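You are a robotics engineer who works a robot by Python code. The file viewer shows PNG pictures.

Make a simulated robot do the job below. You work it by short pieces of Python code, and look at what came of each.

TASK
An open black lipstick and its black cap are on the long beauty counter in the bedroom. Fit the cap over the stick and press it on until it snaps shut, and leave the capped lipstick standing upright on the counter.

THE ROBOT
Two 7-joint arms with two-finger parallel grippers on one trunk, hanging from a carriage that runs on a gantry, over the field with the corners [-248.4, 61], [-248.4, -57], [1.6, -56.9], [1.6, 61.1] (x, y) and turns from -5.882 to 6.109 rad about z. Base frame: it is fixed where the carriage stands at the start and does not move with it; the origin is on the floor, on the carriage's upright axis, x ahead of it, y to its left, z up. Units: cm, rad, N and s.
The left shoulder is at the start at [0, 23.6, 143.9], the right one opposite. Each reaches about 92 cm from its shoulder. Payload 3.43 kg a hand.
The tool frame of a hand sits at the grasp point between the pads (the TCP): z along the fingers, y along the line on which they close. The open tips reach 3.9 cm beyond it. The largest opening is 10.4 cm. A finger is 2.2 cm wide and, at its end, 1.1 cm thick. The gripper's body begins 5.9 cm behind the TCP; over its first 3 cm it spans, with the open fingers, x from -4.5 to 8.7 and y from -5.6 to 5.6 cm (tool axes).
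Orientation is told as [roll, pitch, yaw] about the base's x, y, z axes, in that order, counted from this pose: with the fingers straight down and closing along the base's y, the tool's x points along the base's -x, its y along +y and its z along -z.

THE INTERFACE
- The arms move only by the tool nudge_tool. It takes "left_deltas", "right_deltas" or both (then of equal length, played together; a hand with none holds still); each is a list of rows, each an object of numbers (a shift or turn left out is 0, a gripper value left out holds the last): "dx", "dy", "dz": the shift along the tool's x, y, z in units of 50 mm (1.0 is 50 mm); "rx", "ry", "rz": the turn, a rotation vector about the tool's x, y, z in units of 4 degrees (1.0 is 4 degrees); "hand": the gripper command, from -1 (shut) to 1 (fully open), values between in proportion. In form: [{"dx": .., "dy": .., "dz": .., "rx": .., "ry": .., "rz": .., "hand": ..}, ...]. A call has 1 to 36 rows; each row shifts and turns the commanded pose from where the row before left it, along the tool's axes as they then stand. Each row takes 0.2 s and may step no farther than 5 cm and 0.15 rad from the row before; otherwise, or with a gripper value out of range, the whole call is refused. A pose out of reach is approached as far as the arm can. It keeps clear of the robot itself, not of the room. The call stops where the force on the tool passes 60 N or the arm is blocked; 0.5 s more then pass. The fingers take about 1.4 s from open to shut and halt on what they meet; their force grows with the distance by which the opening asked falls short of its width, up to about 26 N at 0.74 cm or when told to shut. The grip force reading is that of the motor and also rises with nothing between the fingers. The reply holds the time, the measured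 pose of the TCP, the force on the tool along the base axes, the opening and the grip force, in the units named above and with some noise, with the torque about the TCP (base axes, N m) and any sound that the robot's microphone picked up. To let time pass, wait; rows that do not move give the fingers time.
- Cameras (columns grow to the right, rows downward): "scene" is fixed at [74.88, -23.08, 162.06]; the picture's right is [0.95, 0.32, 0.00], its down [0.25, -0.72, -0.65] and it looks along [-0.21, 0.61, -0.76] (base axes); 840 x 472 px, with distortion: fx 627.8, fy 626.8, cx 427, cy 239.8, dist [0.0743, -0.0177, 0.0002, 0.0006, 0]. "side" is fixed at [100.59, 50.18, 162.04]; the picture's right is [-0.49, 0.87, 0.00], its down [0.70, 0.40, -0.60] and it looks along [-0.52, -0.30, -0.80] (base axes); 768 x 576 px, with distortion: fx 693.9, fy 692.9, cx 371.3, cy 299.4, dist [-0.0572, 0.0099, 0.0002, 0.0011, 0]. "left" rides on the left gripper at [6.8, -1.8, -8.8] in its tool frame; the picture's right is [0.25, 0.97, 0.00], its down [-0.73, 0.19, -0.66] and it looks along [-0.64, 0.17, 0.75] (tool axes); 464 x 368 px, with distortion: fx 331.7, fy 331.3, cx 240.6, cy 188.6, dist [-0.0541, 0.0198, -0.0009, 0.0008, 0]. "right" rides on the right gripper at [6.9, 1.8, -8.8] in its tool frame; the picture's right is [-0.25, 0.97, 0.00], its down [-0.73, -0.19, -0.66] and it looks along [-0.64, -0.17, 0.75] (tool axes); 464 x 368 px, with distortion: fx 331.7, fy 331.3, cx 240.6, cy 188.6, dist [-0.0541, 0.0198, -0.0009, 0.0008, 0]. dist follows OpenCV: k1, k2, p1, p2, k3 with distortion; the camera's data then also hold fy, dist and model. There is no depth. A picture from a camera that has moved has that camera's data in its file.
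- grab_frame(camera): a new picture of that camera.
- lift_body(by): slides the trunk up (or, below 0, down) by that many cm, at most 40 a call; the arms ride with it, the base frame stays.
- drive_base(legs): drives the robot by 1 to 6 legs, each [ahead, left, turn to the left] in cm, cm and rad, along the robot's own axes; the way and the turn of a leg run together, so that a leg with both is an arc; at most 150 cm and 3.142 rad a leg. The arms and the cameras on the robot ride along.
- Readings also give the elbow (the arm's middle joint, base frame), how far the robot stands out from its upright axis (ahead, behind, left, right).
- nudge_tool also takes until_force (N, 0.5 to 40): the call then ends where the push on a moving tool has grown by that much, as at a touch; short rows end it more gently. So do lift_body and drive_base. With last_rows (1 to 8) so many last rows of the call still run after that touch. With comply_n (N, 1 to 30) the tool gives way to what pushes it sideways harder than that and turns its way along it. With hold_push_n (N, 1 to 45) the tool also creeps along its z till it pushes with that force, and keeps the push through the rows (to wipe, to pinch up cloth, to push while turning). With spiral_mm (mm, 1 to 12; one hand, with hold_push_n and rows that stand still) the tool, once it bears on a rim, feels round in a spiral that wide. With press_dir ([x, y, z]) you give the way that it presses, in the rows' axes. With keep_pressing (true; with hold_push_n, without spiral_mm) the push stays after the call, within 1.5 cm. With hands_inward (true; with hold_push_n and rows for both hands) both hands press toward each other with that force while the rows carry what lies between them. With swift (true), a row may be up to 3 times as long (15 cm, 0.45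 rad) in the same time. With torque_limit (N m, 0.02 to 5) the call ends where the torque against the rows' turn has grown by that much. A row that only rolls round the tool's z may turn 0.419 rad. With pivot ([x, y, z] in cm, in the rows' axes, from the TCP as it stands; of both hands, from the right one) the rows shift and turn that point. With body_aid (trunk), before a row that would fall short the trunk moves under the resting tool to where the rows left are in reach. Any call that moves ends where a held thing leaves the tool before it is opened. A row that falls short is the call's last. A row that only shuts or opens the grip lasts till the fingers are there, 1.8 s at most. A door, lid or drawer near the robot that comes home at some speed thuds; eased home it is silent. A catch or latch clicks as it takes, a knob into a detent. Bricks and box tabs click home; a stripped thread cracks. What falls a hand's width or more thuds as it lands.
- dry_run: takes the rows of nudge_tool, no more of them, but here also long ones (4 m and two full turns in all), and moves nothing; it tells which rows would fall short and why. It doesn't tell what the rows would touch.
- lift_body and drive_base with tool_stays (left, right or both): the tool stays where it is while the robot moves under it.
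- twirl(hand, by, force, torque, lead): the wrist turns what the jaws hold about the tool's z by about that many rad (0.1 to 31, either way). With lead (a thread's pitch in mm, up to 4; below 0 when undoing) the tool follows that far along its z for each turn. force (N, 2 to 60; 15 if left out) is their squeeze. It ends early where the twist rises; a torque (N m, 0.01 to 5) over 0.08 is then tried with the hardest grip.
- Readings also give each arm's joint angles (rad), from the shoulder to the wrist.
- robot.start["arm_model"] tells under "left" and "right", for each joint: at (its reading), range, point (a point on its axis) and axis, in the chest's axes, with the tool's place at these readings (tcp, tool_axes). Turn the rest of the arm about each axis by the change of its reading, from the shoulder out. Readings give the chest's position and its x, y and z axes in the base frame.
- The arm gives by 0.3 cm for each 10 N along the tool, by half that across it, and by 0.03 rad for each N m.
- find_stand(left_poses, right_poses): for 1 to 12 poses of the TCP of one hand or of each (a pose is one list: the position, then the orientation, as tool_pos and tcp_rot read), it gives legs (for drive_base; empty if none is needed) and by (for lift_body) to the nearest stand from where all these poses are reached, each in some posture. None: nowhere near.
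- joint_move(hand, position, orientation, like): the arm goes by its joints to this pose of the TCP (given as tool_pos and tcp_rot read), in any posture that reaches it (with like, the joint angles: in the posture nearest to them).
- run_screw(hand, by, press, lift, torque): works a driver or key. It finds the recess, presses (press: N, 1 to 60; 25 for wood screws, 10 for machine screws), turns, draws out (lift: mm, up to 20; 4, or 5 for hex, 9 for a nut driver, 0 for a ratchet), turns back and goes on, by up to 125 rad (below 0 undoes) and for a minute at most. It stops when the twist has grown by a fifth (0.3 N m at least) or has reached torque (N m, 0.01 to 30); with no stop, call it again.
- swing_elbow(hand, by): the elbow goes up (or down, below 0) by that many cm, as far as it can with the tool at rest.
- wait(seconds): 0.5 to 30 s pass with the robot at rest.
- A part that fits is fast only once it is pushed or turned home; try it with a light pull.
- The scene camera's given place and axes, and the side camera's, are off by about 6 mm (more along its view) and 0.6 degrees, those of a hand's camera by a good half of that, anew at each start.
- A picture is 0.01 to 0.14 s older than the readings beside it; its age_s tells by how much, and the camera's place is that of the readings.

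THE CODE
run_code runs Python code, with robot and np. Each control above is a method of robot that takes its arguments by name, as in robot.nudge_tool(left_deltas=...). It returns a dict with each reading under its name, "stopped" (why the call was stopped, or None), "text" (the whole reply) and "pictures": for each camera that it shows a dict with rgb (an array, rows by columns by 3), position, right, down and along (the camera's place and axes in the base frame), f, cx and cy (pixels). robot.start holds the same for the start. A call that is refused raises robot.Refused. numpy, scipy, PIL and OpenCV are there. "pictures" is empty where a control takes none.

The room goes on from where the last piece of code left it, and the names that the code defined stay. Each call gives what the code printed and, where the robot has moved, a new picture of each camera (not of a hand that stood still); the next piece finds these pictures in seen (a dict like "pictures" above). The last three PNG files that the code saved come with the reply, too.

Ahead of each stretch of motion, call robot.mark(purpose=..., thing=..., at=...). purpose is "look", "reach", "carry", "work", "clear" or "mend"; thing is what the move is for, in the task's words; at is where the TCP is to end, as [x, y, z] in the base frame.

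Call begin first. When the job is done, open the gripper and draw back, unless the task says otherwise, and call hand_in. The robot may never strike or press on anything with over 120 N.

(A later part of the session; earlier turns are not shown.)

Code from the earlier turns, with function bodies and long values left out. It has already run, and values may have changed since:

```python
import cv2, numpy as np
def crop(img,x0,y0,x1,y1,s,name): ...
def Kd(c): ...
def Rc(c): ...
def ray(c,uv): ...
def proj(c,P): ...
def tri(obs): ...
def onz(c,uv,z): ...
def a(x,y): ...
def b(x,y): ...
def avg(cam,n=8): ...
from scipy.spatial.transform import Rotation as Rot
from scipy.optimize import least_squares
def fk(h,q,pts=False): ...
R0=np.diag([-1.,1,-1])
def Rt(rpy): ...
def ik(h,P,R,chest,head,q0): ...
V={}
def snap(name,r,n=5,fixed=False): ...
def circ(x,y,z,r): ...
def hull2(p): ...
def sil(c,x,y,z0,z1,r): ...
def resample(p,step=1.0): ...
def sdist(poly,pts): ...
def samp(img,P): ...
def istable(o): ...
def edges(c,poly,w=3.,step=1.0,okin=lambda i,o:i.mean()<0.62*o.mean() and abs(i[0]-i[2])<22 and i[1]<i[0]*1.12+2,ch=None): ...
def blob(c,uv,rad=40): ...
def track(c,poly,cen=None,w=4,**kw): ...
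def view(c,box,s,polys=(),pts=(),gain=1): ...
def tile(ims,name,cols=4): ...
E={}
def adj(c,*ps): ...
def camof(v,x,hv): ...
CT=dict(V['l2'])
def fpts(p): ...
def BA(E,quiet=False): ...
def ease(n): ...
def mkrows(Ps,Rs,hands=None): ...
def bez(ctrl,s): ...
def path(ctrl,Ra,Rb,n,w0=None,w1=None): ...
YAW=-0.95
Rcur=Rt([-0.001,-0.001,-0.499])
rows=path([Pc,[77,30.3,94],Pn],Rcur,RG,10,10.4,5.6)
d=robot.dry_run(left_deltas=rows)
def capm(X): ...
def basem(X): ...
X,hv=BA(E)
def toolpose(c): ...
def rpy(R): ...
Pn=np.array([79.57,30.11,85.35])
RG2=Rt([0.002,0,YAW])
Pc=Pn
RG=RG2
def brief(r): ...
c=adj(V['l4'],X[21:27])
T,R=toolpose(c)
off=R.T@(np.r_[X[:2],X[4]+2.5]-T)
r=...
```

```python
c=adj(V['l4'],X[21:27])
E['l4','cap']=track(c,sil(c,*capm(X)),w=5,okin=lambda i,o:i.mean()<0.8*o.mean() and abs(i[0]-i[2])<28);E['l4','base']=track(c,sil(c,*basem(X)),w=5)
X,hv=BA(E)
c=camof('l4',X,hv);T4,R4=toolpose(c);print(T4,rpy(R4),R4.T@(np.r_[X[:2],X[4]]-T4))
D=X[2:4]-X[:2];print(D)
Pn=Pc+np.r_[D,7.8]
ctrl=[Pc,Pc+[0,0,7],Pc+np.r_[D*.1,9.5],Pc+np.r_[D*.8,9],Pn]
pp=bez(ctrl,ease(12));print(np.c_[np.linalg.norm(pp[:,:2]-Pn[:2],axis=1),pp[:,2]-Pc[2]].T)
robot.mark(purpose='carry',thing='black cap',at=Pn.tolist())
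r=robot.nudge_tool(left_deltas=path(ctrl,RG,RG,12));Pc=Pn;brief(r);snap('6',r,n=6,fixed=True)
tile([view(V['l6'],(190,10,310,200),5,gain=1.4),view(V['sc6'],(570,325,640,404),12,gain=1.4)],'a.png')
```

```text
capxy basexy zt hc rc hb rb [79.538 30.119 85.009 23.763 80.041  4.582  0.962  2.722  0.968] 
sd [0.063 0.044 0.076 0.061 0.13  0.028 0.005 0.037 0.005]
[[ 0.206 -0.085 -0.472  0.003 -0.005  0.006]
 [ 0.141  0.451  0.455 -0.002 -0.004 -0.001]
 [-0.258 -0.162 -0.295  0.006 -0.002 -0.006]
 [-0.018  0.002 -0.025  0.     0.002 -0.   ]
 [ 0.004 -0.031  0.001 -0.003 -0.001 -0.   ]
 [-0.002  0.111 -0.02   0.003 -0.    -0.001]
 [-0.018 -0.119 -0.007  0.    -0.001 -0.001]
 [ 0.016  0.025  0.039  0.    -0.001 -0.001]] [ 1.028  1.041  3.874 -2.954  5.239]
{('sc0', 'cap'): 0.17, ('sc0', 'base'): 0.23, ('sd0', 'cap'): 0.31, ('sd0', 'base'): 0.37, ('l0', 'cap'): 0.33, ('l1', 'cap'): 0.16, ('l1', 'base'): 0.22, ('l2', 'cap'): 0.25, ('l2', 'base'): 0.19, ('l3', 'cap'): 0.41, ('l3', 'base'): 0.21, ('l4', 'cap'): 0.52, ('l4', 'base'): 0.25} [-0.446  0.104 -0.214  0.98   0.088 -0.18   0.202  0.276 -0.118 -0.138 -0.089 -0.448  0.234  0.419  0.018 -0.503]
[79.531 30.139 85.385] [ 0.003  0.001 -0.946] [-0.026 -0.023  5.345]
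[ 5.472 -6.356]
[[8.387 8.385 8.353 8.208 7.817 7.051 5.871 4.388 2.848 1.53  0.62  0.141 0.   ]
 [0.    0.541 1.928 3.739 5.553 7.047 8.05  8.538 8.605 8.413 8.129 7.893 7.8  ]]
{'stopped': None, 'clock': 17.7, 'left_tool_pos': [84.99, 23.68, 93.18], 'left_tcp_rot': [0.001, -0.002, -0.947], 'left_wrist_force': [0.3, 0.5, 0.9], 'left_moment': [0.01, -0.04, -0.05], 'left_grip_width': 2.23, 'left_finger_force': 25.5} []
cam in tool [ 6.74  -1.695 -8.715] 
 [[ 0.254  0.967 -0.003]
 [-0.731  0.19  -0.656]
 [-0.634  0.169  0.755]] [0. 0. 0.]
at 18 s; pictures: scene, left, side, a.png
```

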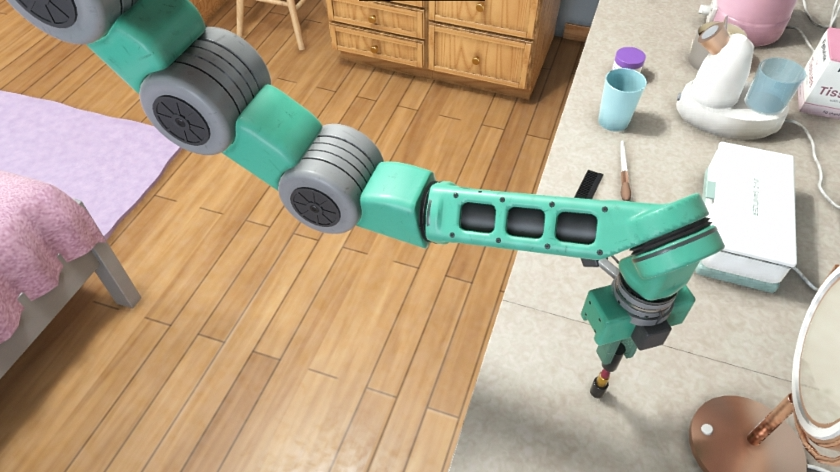

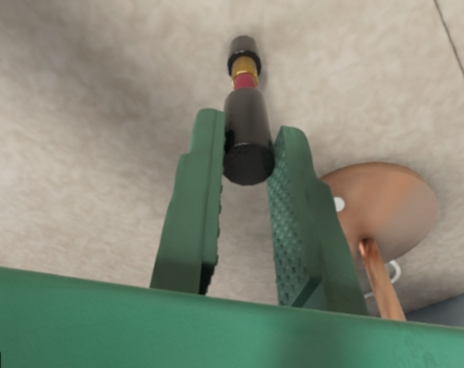

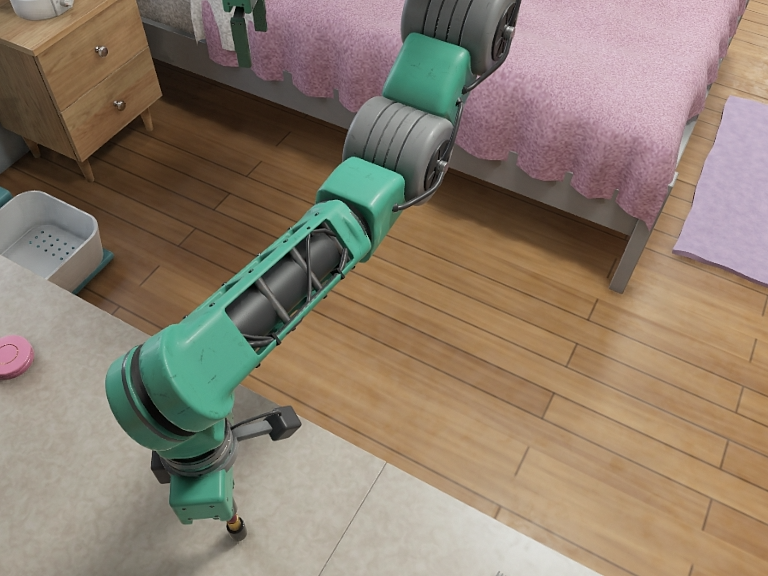

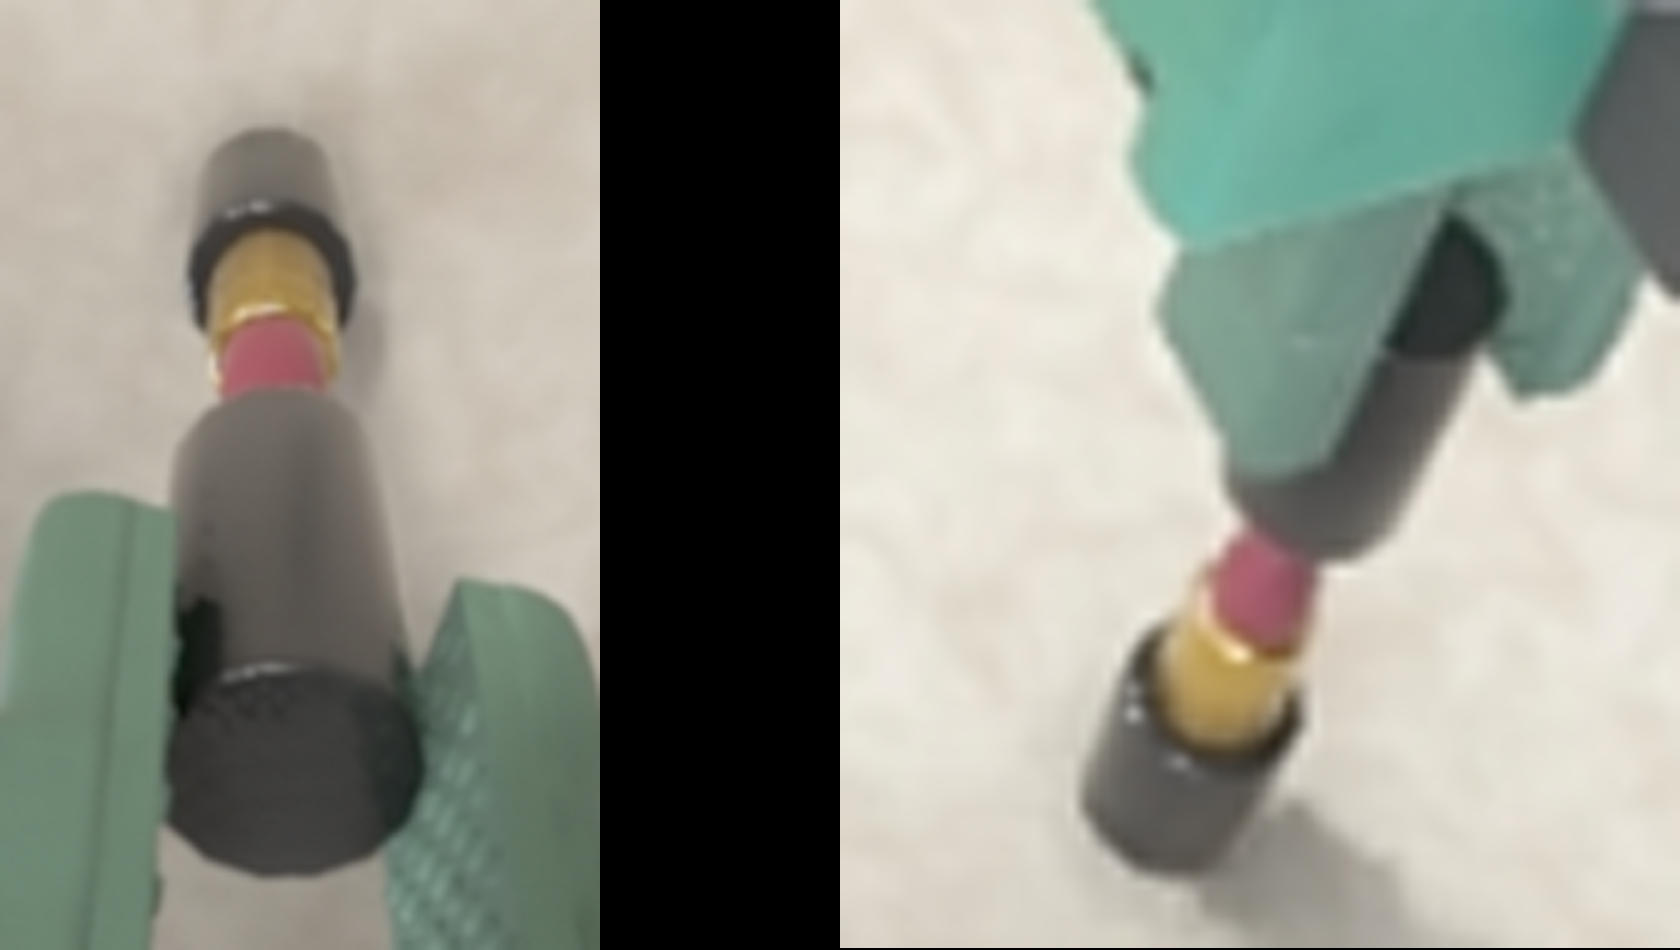

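```python
OK=lambda i,o:i.mean()<0.8*o.mean() and abs(i[0]-i[2])<28 and i[1]<i[0]*1.1+2
def fitxy(c,e,z0,z1,rr,xy):
    s=least_squares(lambda p:np.r_[sdist(sil(c,p[0],p[1],z0,z1,rr+p[2]),e),p[2]/.02],[*xy,0],loss='soft_l1',f_scale=.4)
    return s.x,np.sqrt(np.mean(s.fun**2))
def measure(k,zc=None):
    c=adj(V['l'+k],X[21:27]);T,R=toolpose(c);print('tool by cam',T,rpy(R),'read',V['l'+k]['tcp'],'cmd',Pc)
    zt=np.mean([T[2],V['l'+k]['tcp'][2],Pc[2]]) if zc is None else zc
    c['position']=c['position']+[0,0,zt-T[2]]
    zb=X[4]+zt-85.36;ims=[];res=[]
    for nm,cc,box,s in(('hand',c,(190,10,310,200),5),('scene',camof('sc'+k,X,hv),(570,325,640,404),12)):
        ec=track(cc,sil(cc,X[2],X[3],zb,zb+X[5],X[6]),w=4,okin=OK);eb=track(cc,sil(cc,*basem(X)),w=4,okin=OK)
        pc,rc=fitxy(cc,ec,zb,zb+X[5],X[6],X[2:4]);pb,rb=fitxy(cc,eb,X[4],X[4]+X[7],X[8],X[2:4])
        u=X[2:4]-cc['position'][:2];u/=np.linalg.norm(u);n=np.array([-u[1],u[0]]);d=(pb-pc)[:2]
        print(nm,'cap',pc,round(rc,2),len(ec),'base',pb,round(rb,2),len(eb),'base-cap',d,'lateral',round(d@n,3),'radial',round(d@u,3));res.append((n,d@n))
        ims.append(view(cc,box,s,[sil(cc,pc[0],pc[1],zb,zb+X[5],X[6]+pc[2]),sil(cc,pb[0],pb[1],X[4],X[4]+X[7],X[8]+pb[2]),proj(cc,circ(pb[0],pb[1],X[4]+4.72,.72))],[ec,eb],gain=1.3))
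    print('cap rim height',zb-X[4],'from lateral only',np.linalg.solve([a for a,b in res],[b for a,b in res]))
    tile(ims,'a.png')
measure('6')
```

```text
tool by cam [85.116 23.725 93.133] [ 0.003  0.001 -0.947] read [84.99 23.68 93.18] cmd [85.042 23.754 93.15 ]
hand cap [85.103 23.725  0.001] 0.41 128 base [85.19  23.708  0.001] 0.68 92 base-cap [ 0.086 -0.017] lateral 0.039 radial 0.079
scene cap [85.006 23.694  0.   ] 0.11 27 base [84.994 23.749 -0.011] 0.24 40 base-cap [-0.012  0.054] lateral 0.023 radial 0.051
cap rim height 7.794230826651599 from lateral only [-0.011  0.058]
at 18 s; pictures: a.png
```

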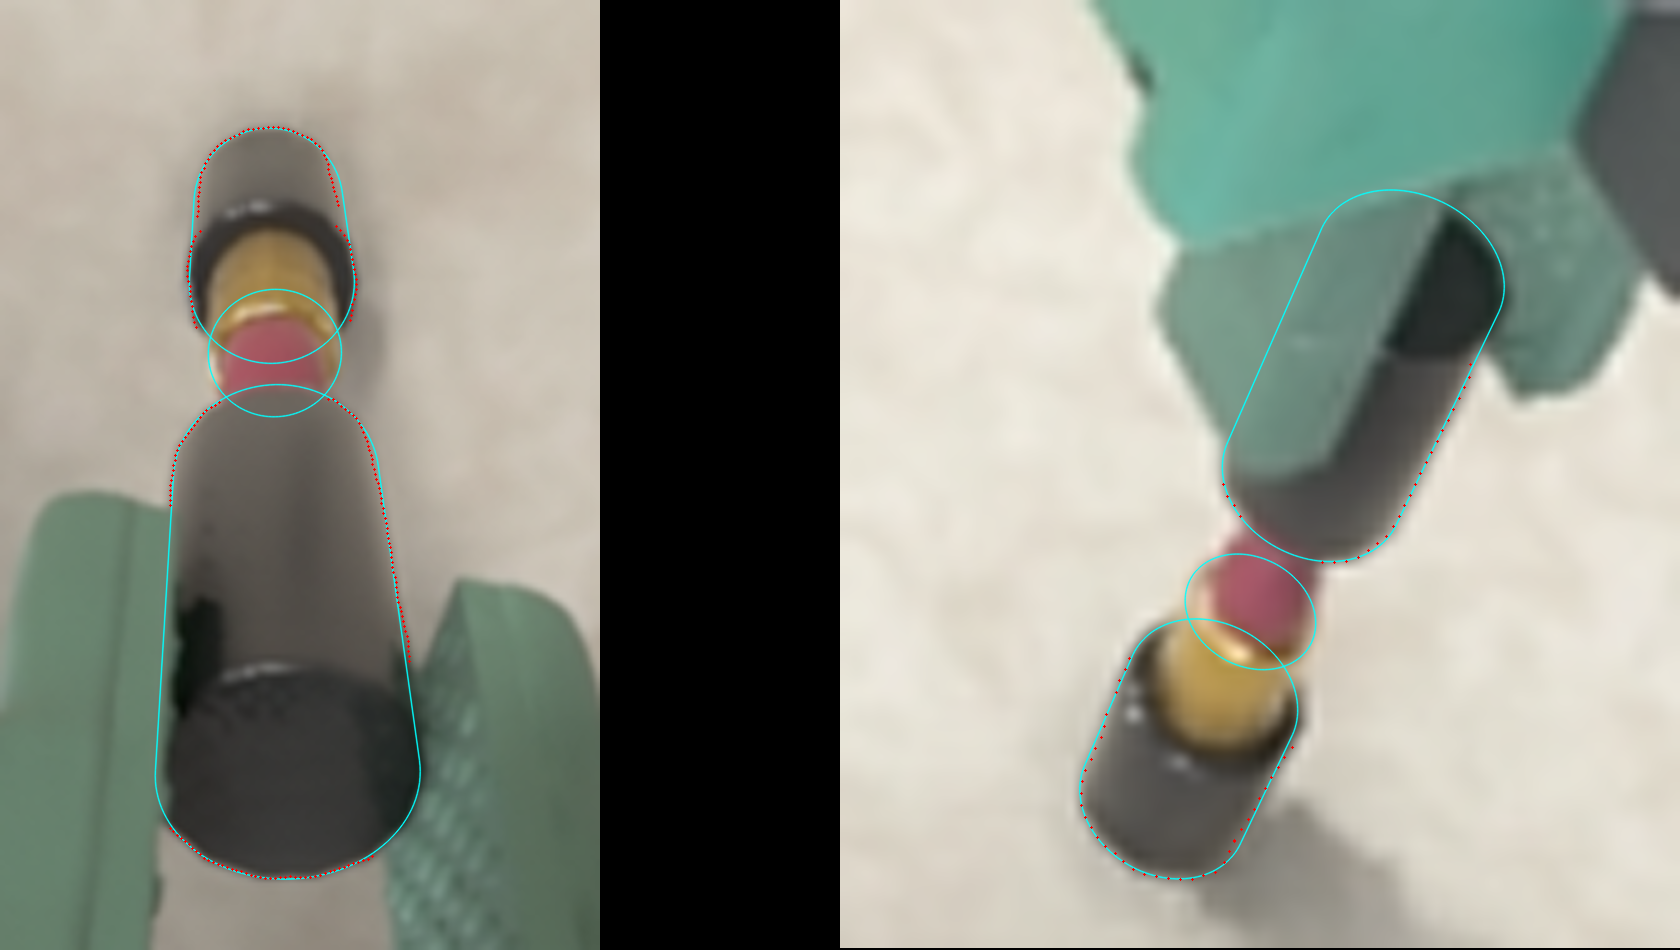

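```python
Pn=Pc+[0.0,0.04,-2.65]
robot.mark(purpose='carry',thing='black cap',at=[float(Pn[0]),float(Pn[1]),88.1])
r=robot.nudge_tool(left_deltas=path([Pc,Pn],RG,RG,8));Pc=Pn;brief(r);snap('7',r,n=6,fixed=True)
measure('7')
```

```text
{'stopped': None, 'clock': 19.6, 'left_tool_pos': [85.11, 23.99, 90.51], 'left_tcp_rot': [0.003, 0.001, -0.943], 'left_wrist_force': [-1.1, -0.7, -0.5], 'left_moment': [0.0, -0.02, -0.02], 'left_grip_width': 2.23, 'left_finger_force': 25.6} []
cam in tool [ 6.686 -1.973 -8.749] 
 [[ 0.251  0.968  0.003]
 [-0.729  0.191 -0.658]
 [-0.637  0.163  0.753]] [0. 0. 0.]
tool by cam [85.017 23.757 90.516] [ 0.001 -0.001 -0.946] read [85.11 23.99 90.51] cmd [85.042 23.794 90.5  ]
hand cap [84.991 23.742 -0.003] 0.54 112 base [85.065 23.576  0.006] 0.64 110 base-cap [ 0.073 -0.165] lateral -0.087 radial 0.158
scene cap [84.993 23.849  0.   ] 0.12 22 base [85.001 23.755 -0.007] 0.27 42 base-cap [ 0.008 -0.094] lateral -0.027 radial -0.09
cap rim height 5.148708929721707 from lateral only [ 0.004 -0.113]
at 20 s; pictures: scene, left, side, a.png
```

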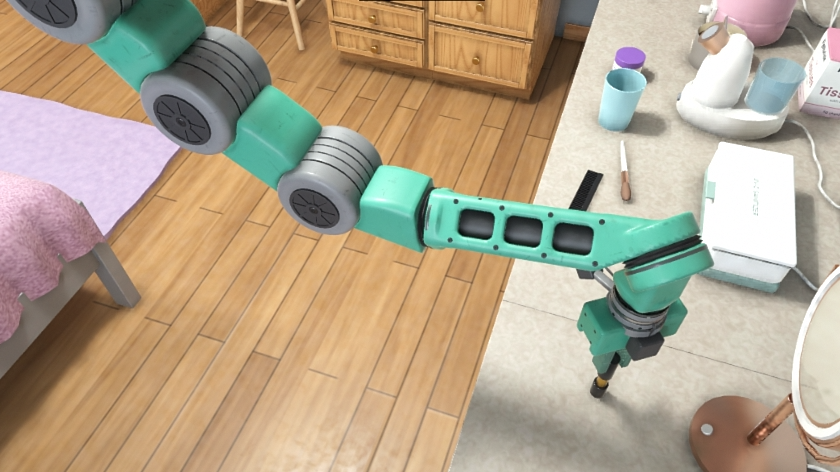

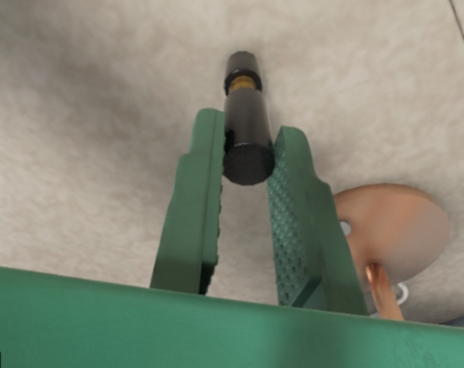

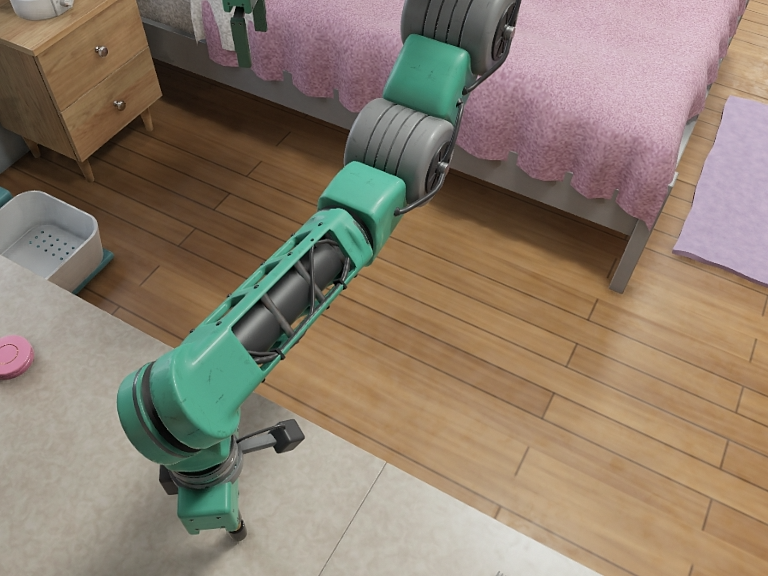

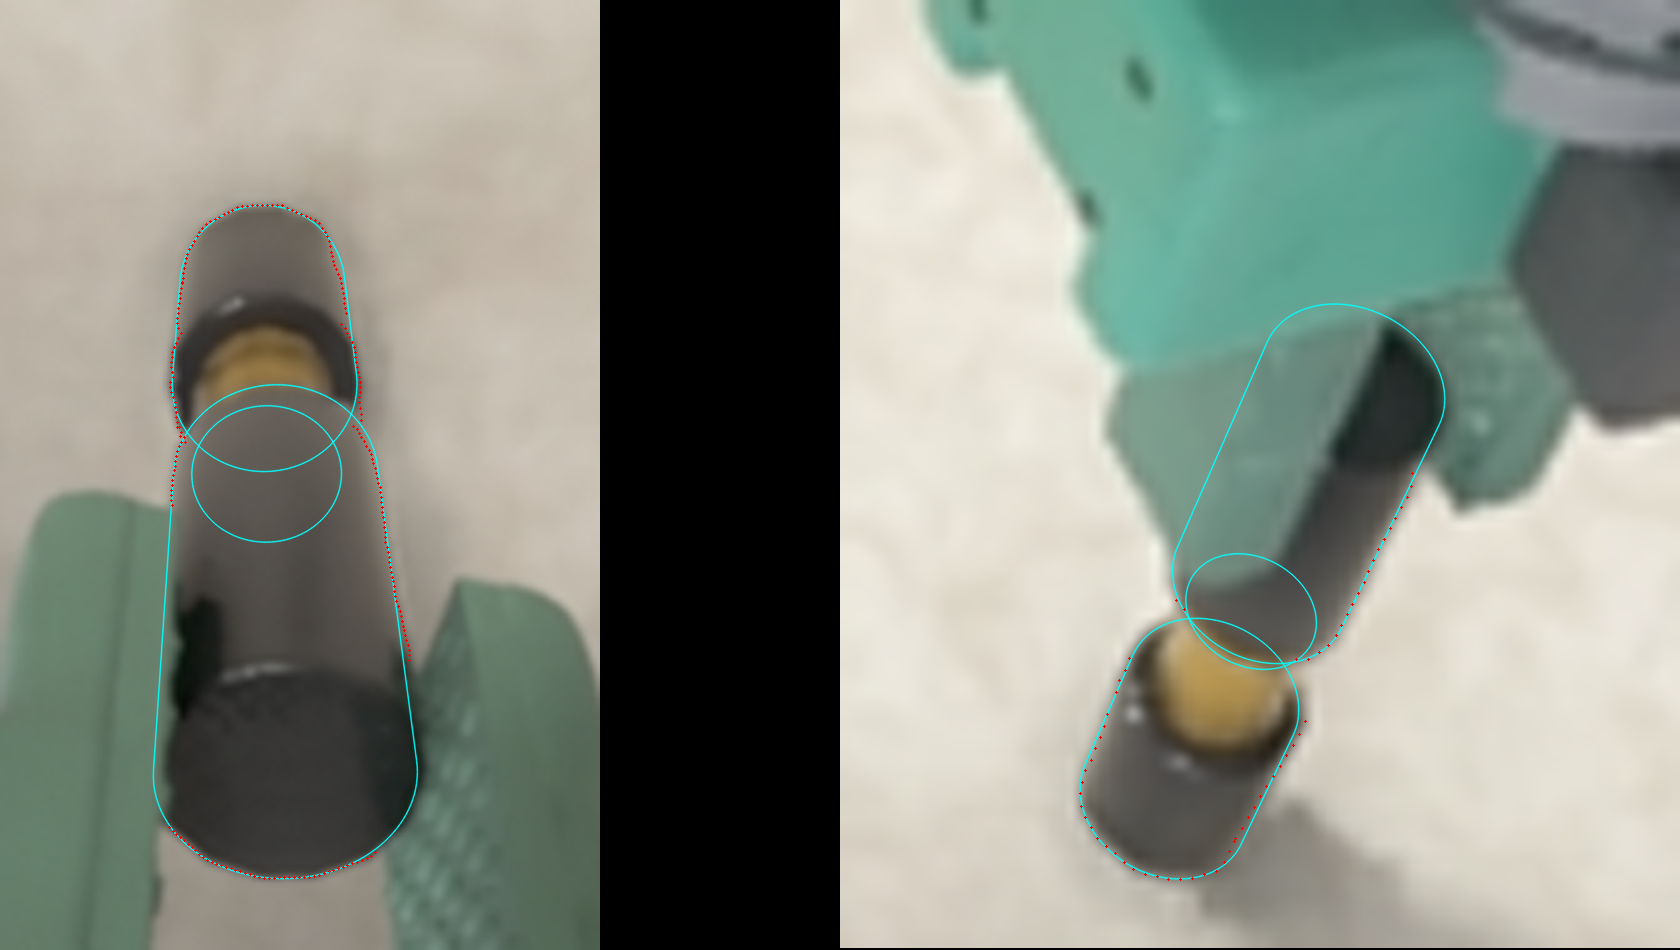

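```python
Pn=Pc+[0.02,-0.10,-0.15]
r=robot.nudge_tool(left_deltas=path([Pc,Pn],RG,RG,2));Pc=Pn;brief(r);snap('8',r,n=6,fixed=True)
measure('8')
```

```text
{'stopped': None, 'clock': 20.2, 'left_tool_pos': [85.09, 23.77, 90.48], 'left_tcp_rot': [0.003, 0.001, -0.943], 'left_wrist_force': [-0.7, -0.2, -0.3], 'left_moment': [-0.01, 0.0, -0.02], 'left_grip_width': 2.23, 'left_finger_force': 25.5} []
cam in tool [ 6.825 -1.773 -8.699] 
 [[ 0.251  0.968  0.   ]
 [-0.729  0.189 -0.658]
 [-0.637  0.165  0.753]] [0. 0. 0.]
tool by cam [85.096 23.779 90.442] [ 0.003 -0.001 -0.946] read [85.09 23.77 90.48] cmd [85.062 23.694 90.35 ]
hand cap [85.08  23.769 -0.004] 0.49 111 base [85.142 23.704  0.01 ] 0.61 111 base-cap [ 0.061 -0.065] lateral -0.014 radial 0.089
scene cap [85.039 23.765  0.   ] 0.21 22 base [84.999 23.753 -0.008] 0.26 41 base-cap [-0.04  -0.013] lateral 0.036 radial -0.02
cap rim height 5.0639570717057865 from lateral only [-0.035  0.009]
at 20 s; pictures: scene, side, a.png
```

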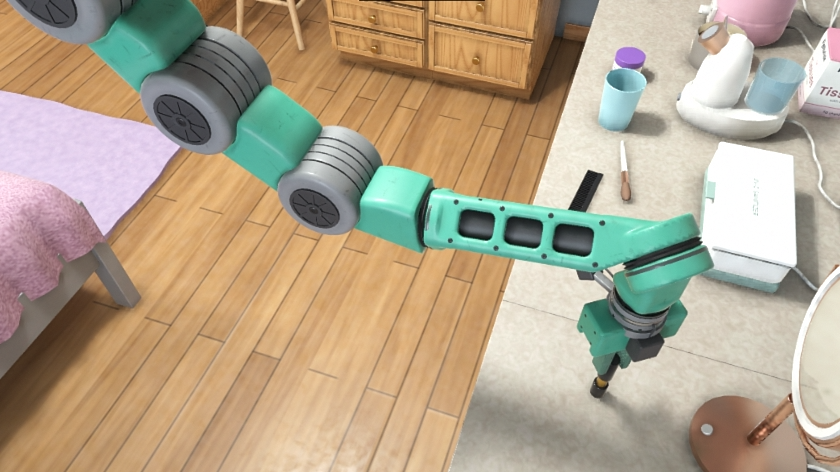

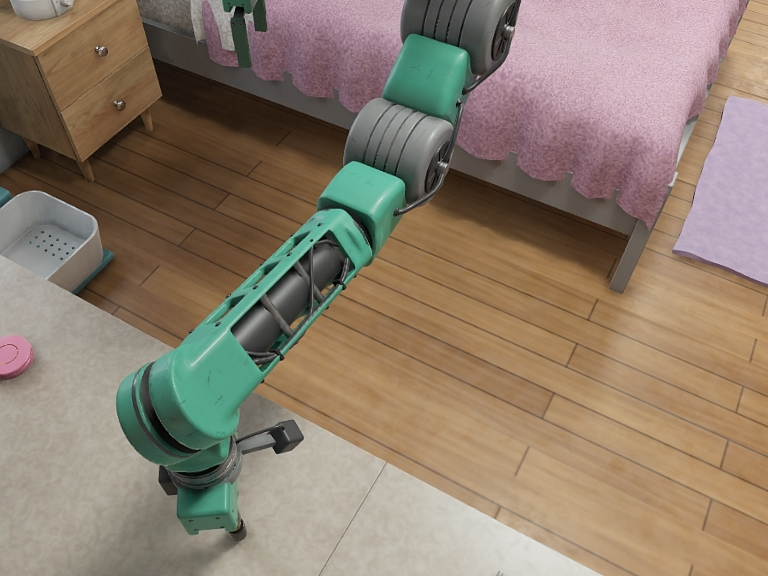

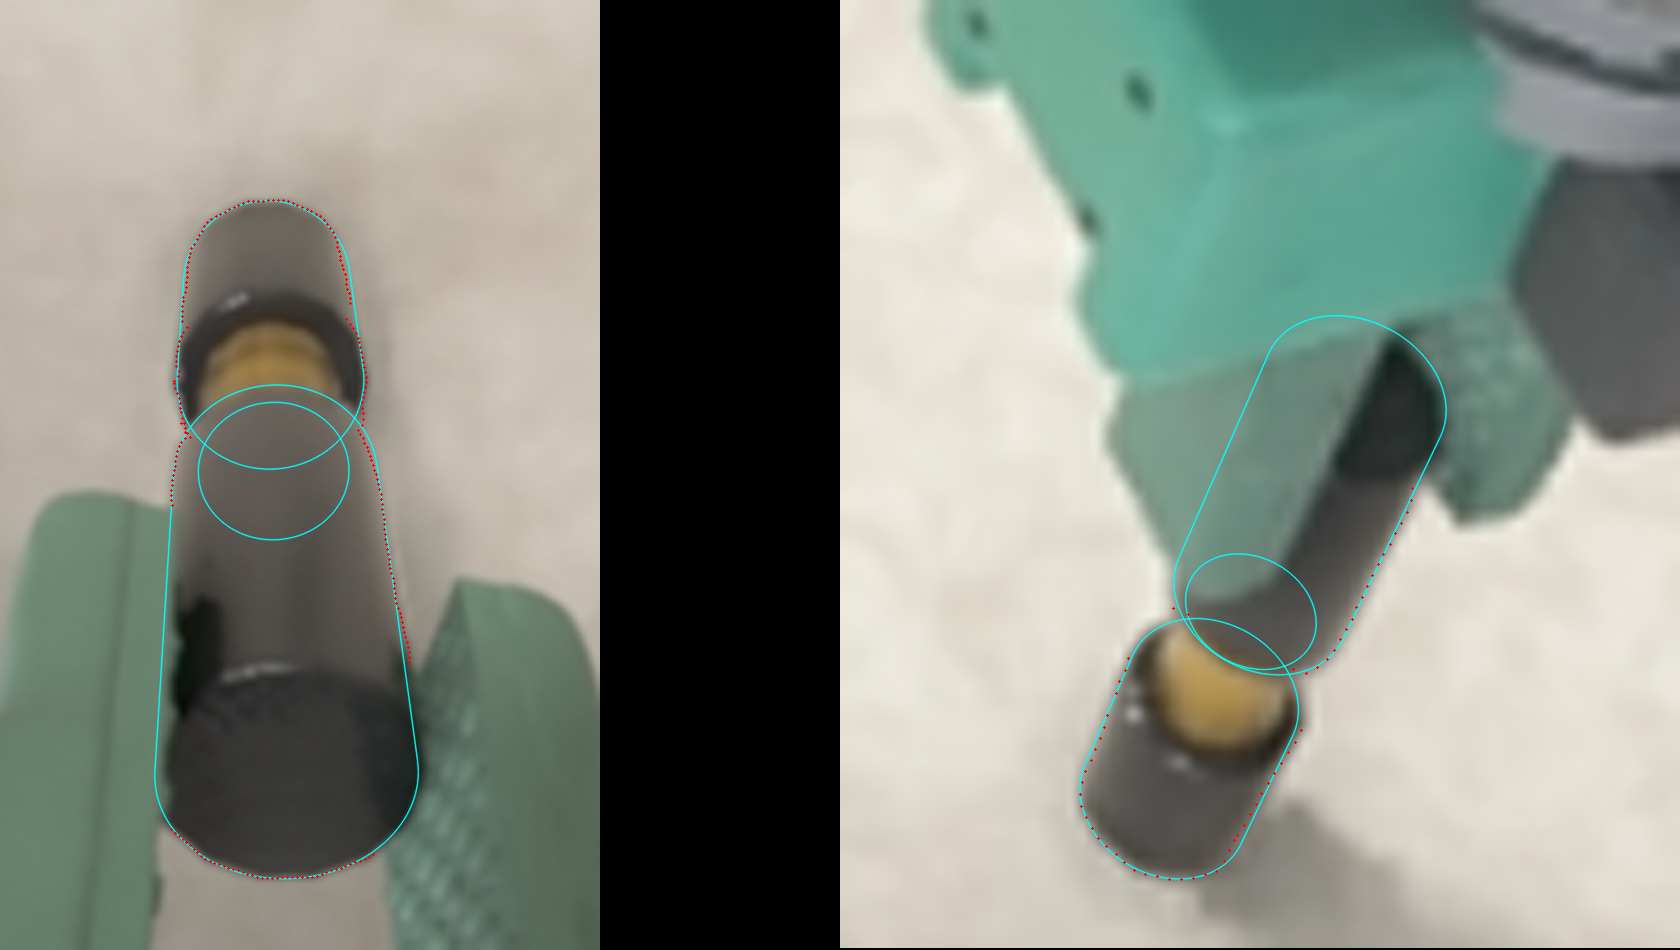

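```python
robot.mark(purpose='work',thing='black cap',at=[float(Pc[0]),float(Pc[1]),88.05])
r=robot.nudge_tool(left_deltas=[{'dz':0.12/5}]*6+[{'dz':0.2/5}]*6+[{'dz':0.1/5}]*6,until_force=4);brief(r);snap('9',r,n=5,fixed=True)
tile([view(V['l9'],(190,10,310,200),5,gain=1.4),view(V['sc9'],(570,325,640,404),12,gain=1.4)],'a.png')
```

```text
{'stopped': "stopped in row 18 (left hand): the force on the tool changed by as much as was asked; the commanded pose now lies on the row's line, as far along as the tool got", 'clock': 24.3, 'left_tool_pos': [85.14, 23.72, 88.33], 'left_tcp_rot': [0.003, 0.001, -0.943], 'left_wrist_force': [-0.1, -0.6, 1.0], 'left_moment': [-0.04, -0.01, 0.0], 'left_grip_width': 2.23, 'left_finger_force': 25.5} ["stopped in row 18 (left hand): the force on the tool changed by as much as was asked; the commanded pose now lies on the row's line, as far along as the tool got"]
cam in tool [ 6.893 -1.798 -8.849] 
 [[ 0.251  0.968  0.002]
 [-0.728  0.19  -0.659]
 [-0.638  0.164  0.752]] [0. 0. 0.]
at 24 s; pictures: scene, left, side, a.png
```

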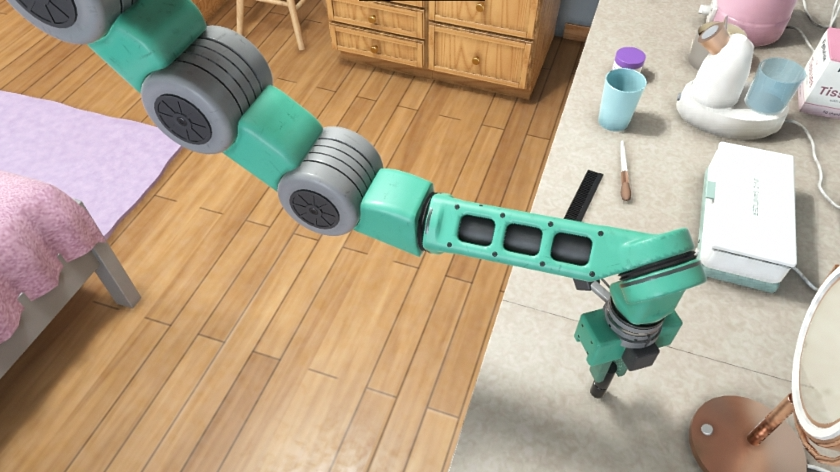

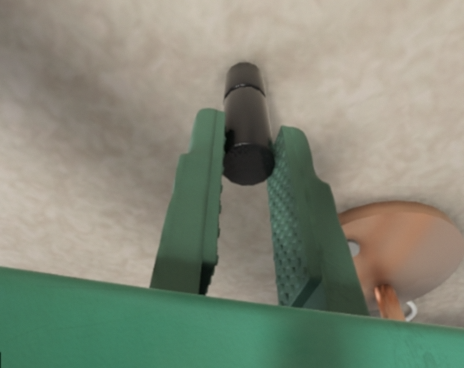

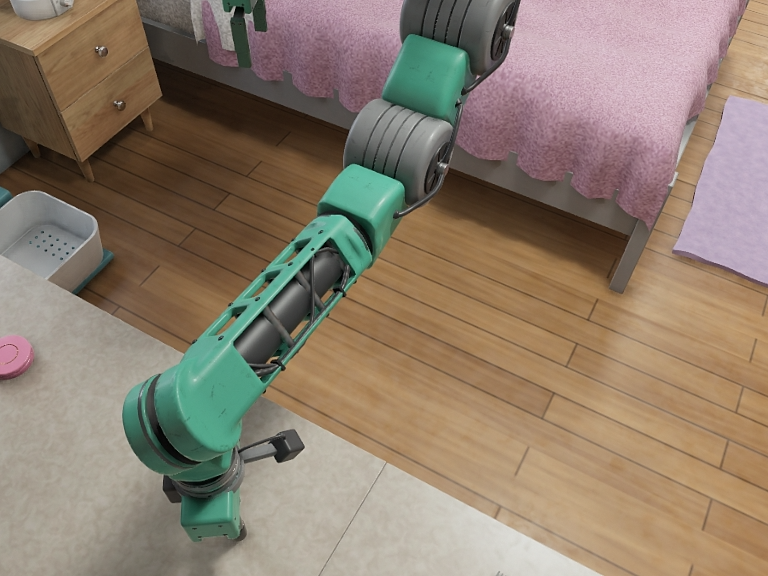

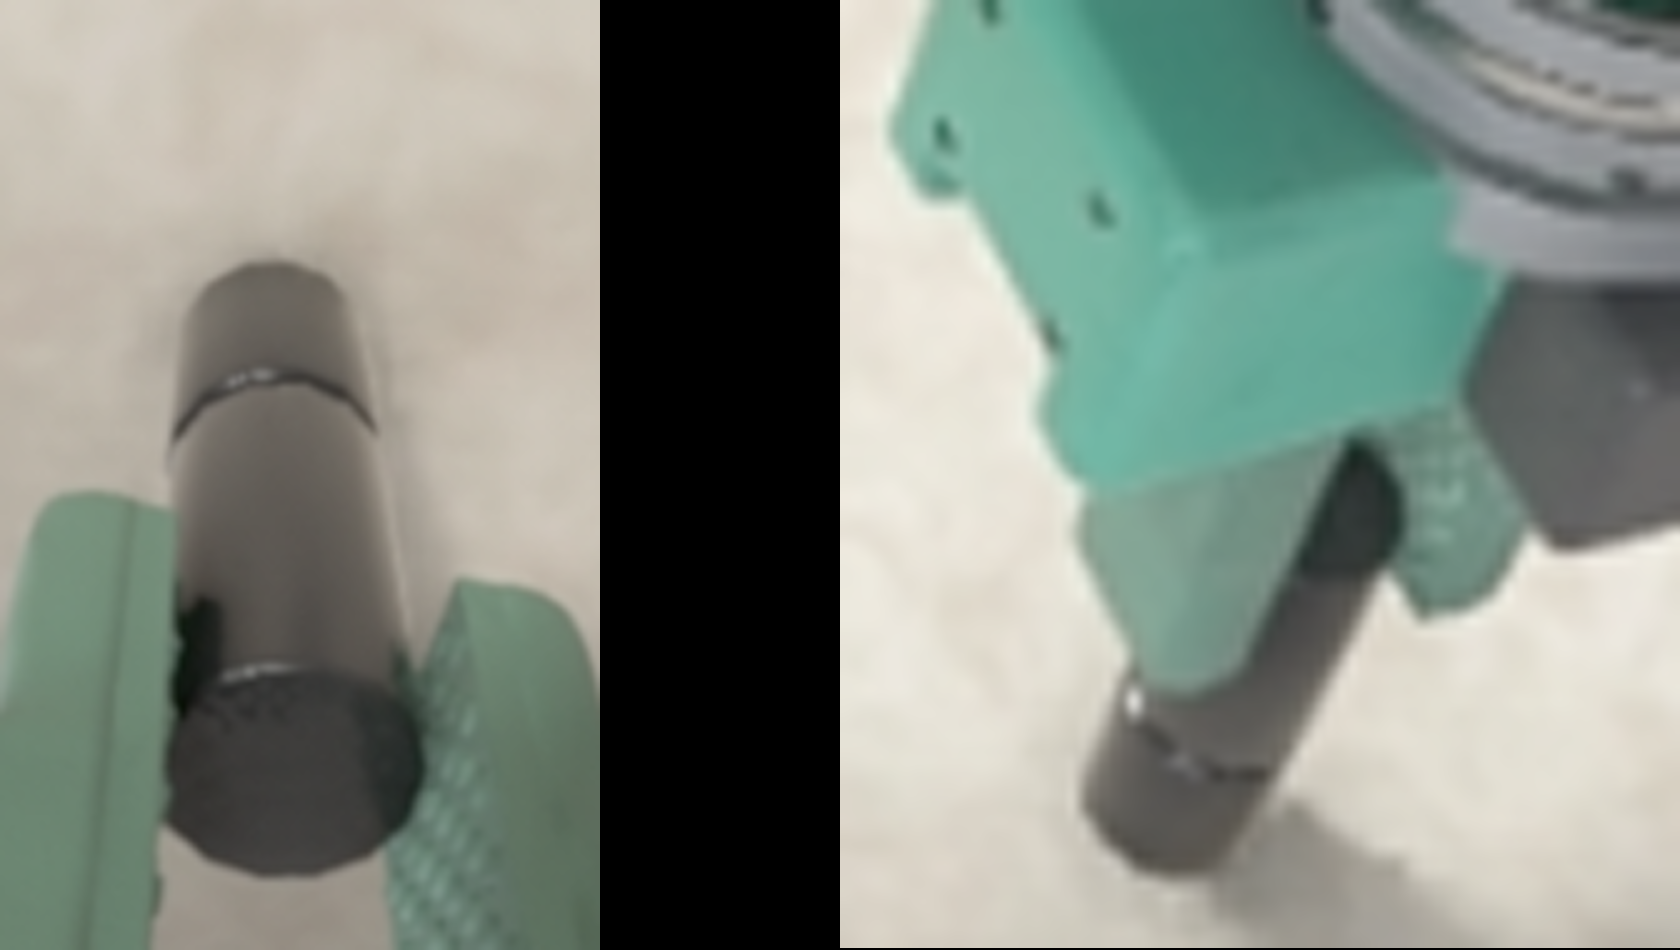

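```python
robot.mark(purpose='work',thing='black cap',at=[85.08,23.72,88.05])
r=robot.nudge_tool(left_deltas=[{'dz':0.1/5}]*11,until_force=20);brief(r);snap('A',r,n=5,fixed=True)
tile([view(V['lA'],(190,10,310,200),5,gain=1.4),view(V['scA'],(570,325,640,404),12,gain=1.4)],'a.png')
```

```text
{'stopped': None, 'clock': 26.8, 'left_tool_pos': [85.39, 23.68, 88.19], 'left_tcp_rot': [0.004, -0.004, -0.944], 'left_wrist_force': [-5.0, 0.7, 16.9], 'left_moment': [-0.01, 0.27, 0.01], 'left_grip_width': 2.23, 'left_finger_force': 26.1} ['heard: snap']
cam in tool [ 6.748 -1.88  -8.775] 
 [[ 0.253  0.967  0.001]
 [-0.73   0.191 -0.656]
 [-0.635  0.165  0.755]] [0. 0. 0.]
at 27 s; pictures: scene, side, a.png
```

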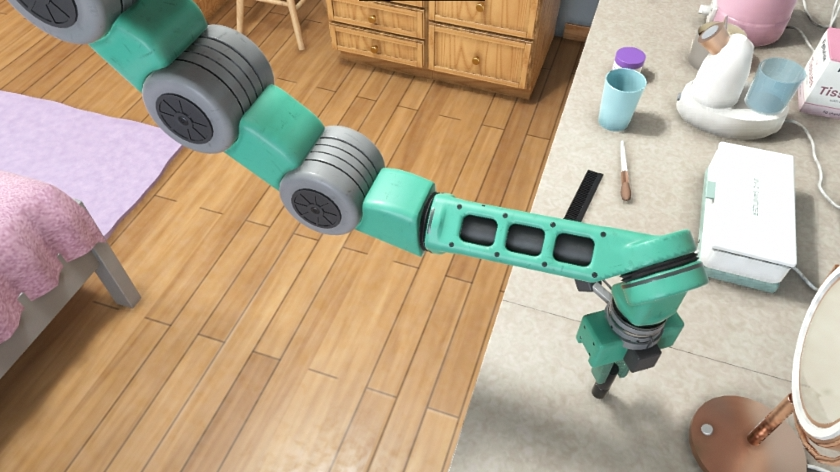

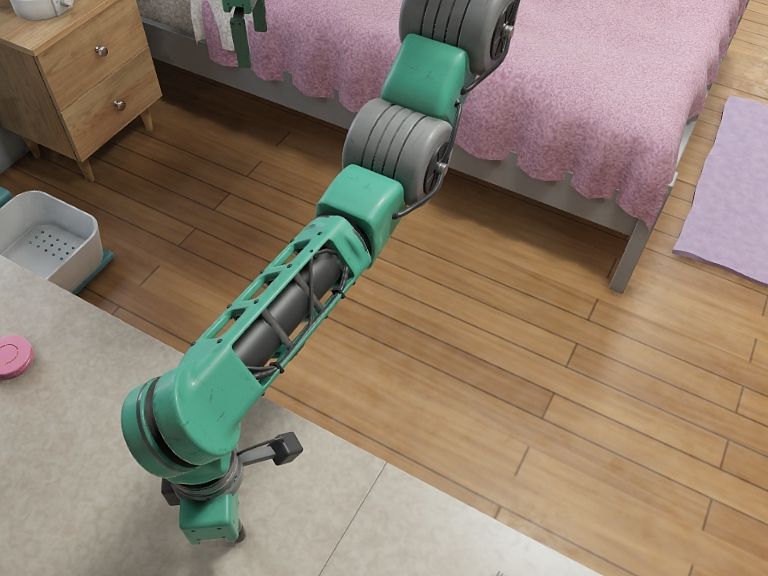

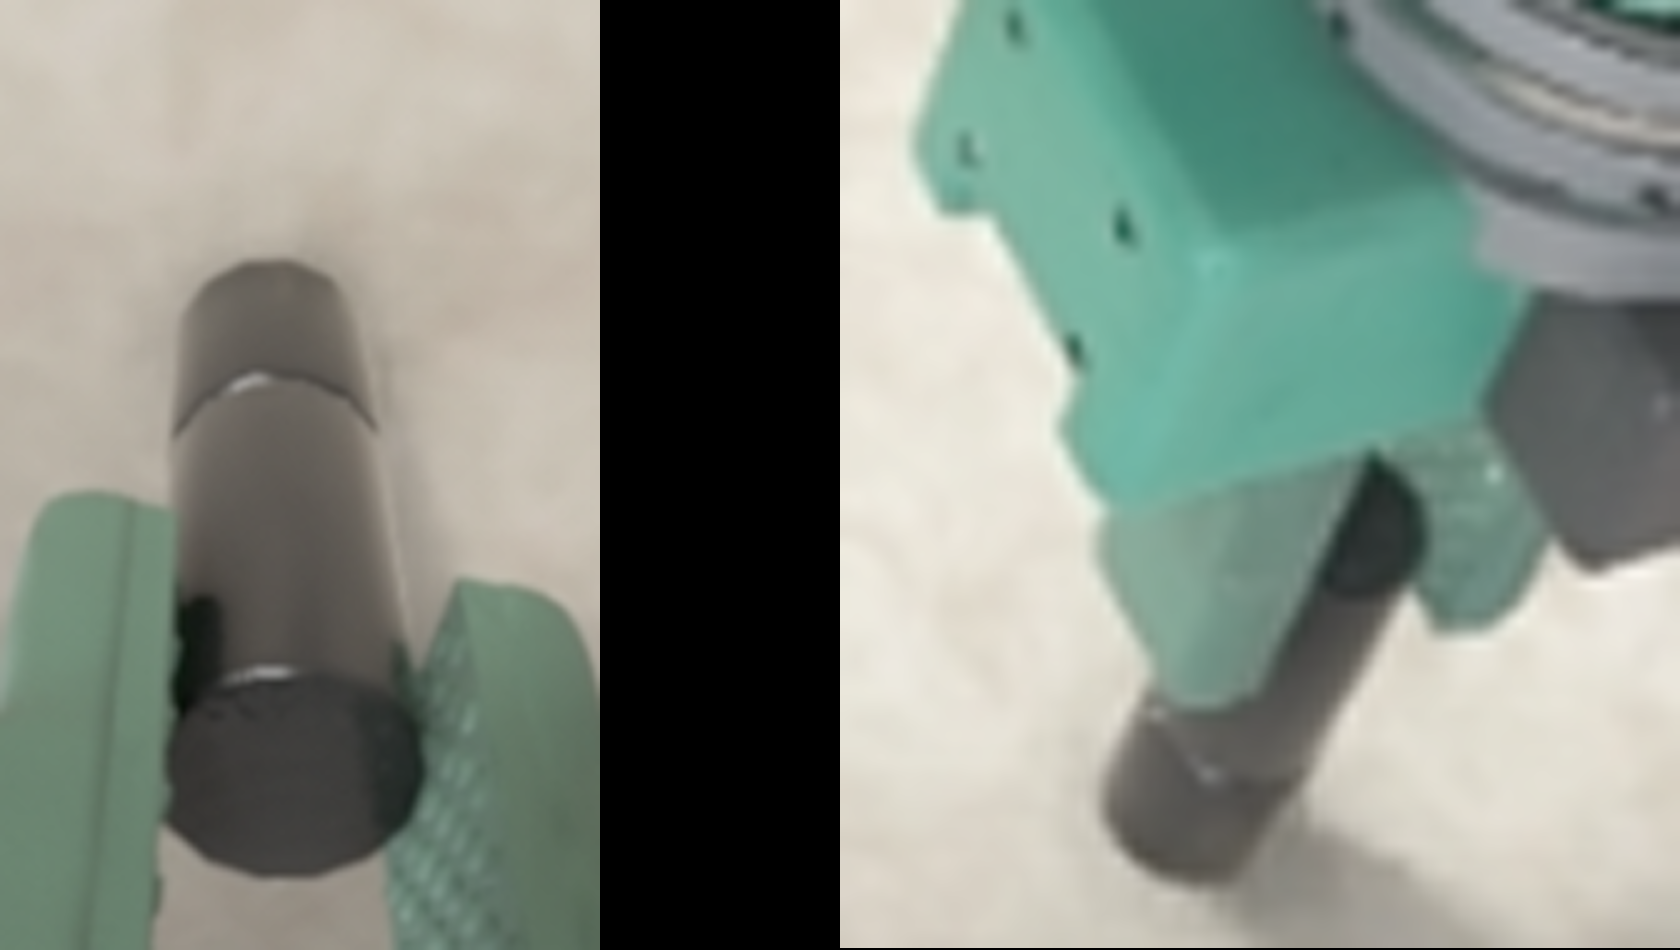

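```python
robot.mark(purpose='work',thing='capped lipstick',at=[85.1,23.72,89.0])
r=robot.nudge_tool(left_deltas=path([[0,0,0],[0,0,1.8]],RG,RG,5));brief(r);snap('B',r,n=5,fixed=True)
tile([view(V['lB'],(190,10,310,200),5,gain=1.4),view(V['scB'],(570,325,640,404),12,gain=1.4)],'a.png')
```

```text
{'stopped': None, 'clock': 28.3, 'left_tool_pos': [85.05, 23.61, 89.05], 'left_tcp_rot': [0.002, -0.002, -0.944], 'left_wrist_force': [-0.1, -0.6, -0.3], 'left_moment': [0.01, 0.02, 0.0], 'left_grip_width': 2.23, 'left_finger_force': 25.8} []
cam in tool [ 6.804 -1.611 -8.737] 
 [[ 0.252  0.968 -0.001]
 [-0.73   0.19  -0.656]
 [-0.635  0.166  0.754]] [0. 0. 0.]
at 28 s; pictures: scene, left, side, a.png
```

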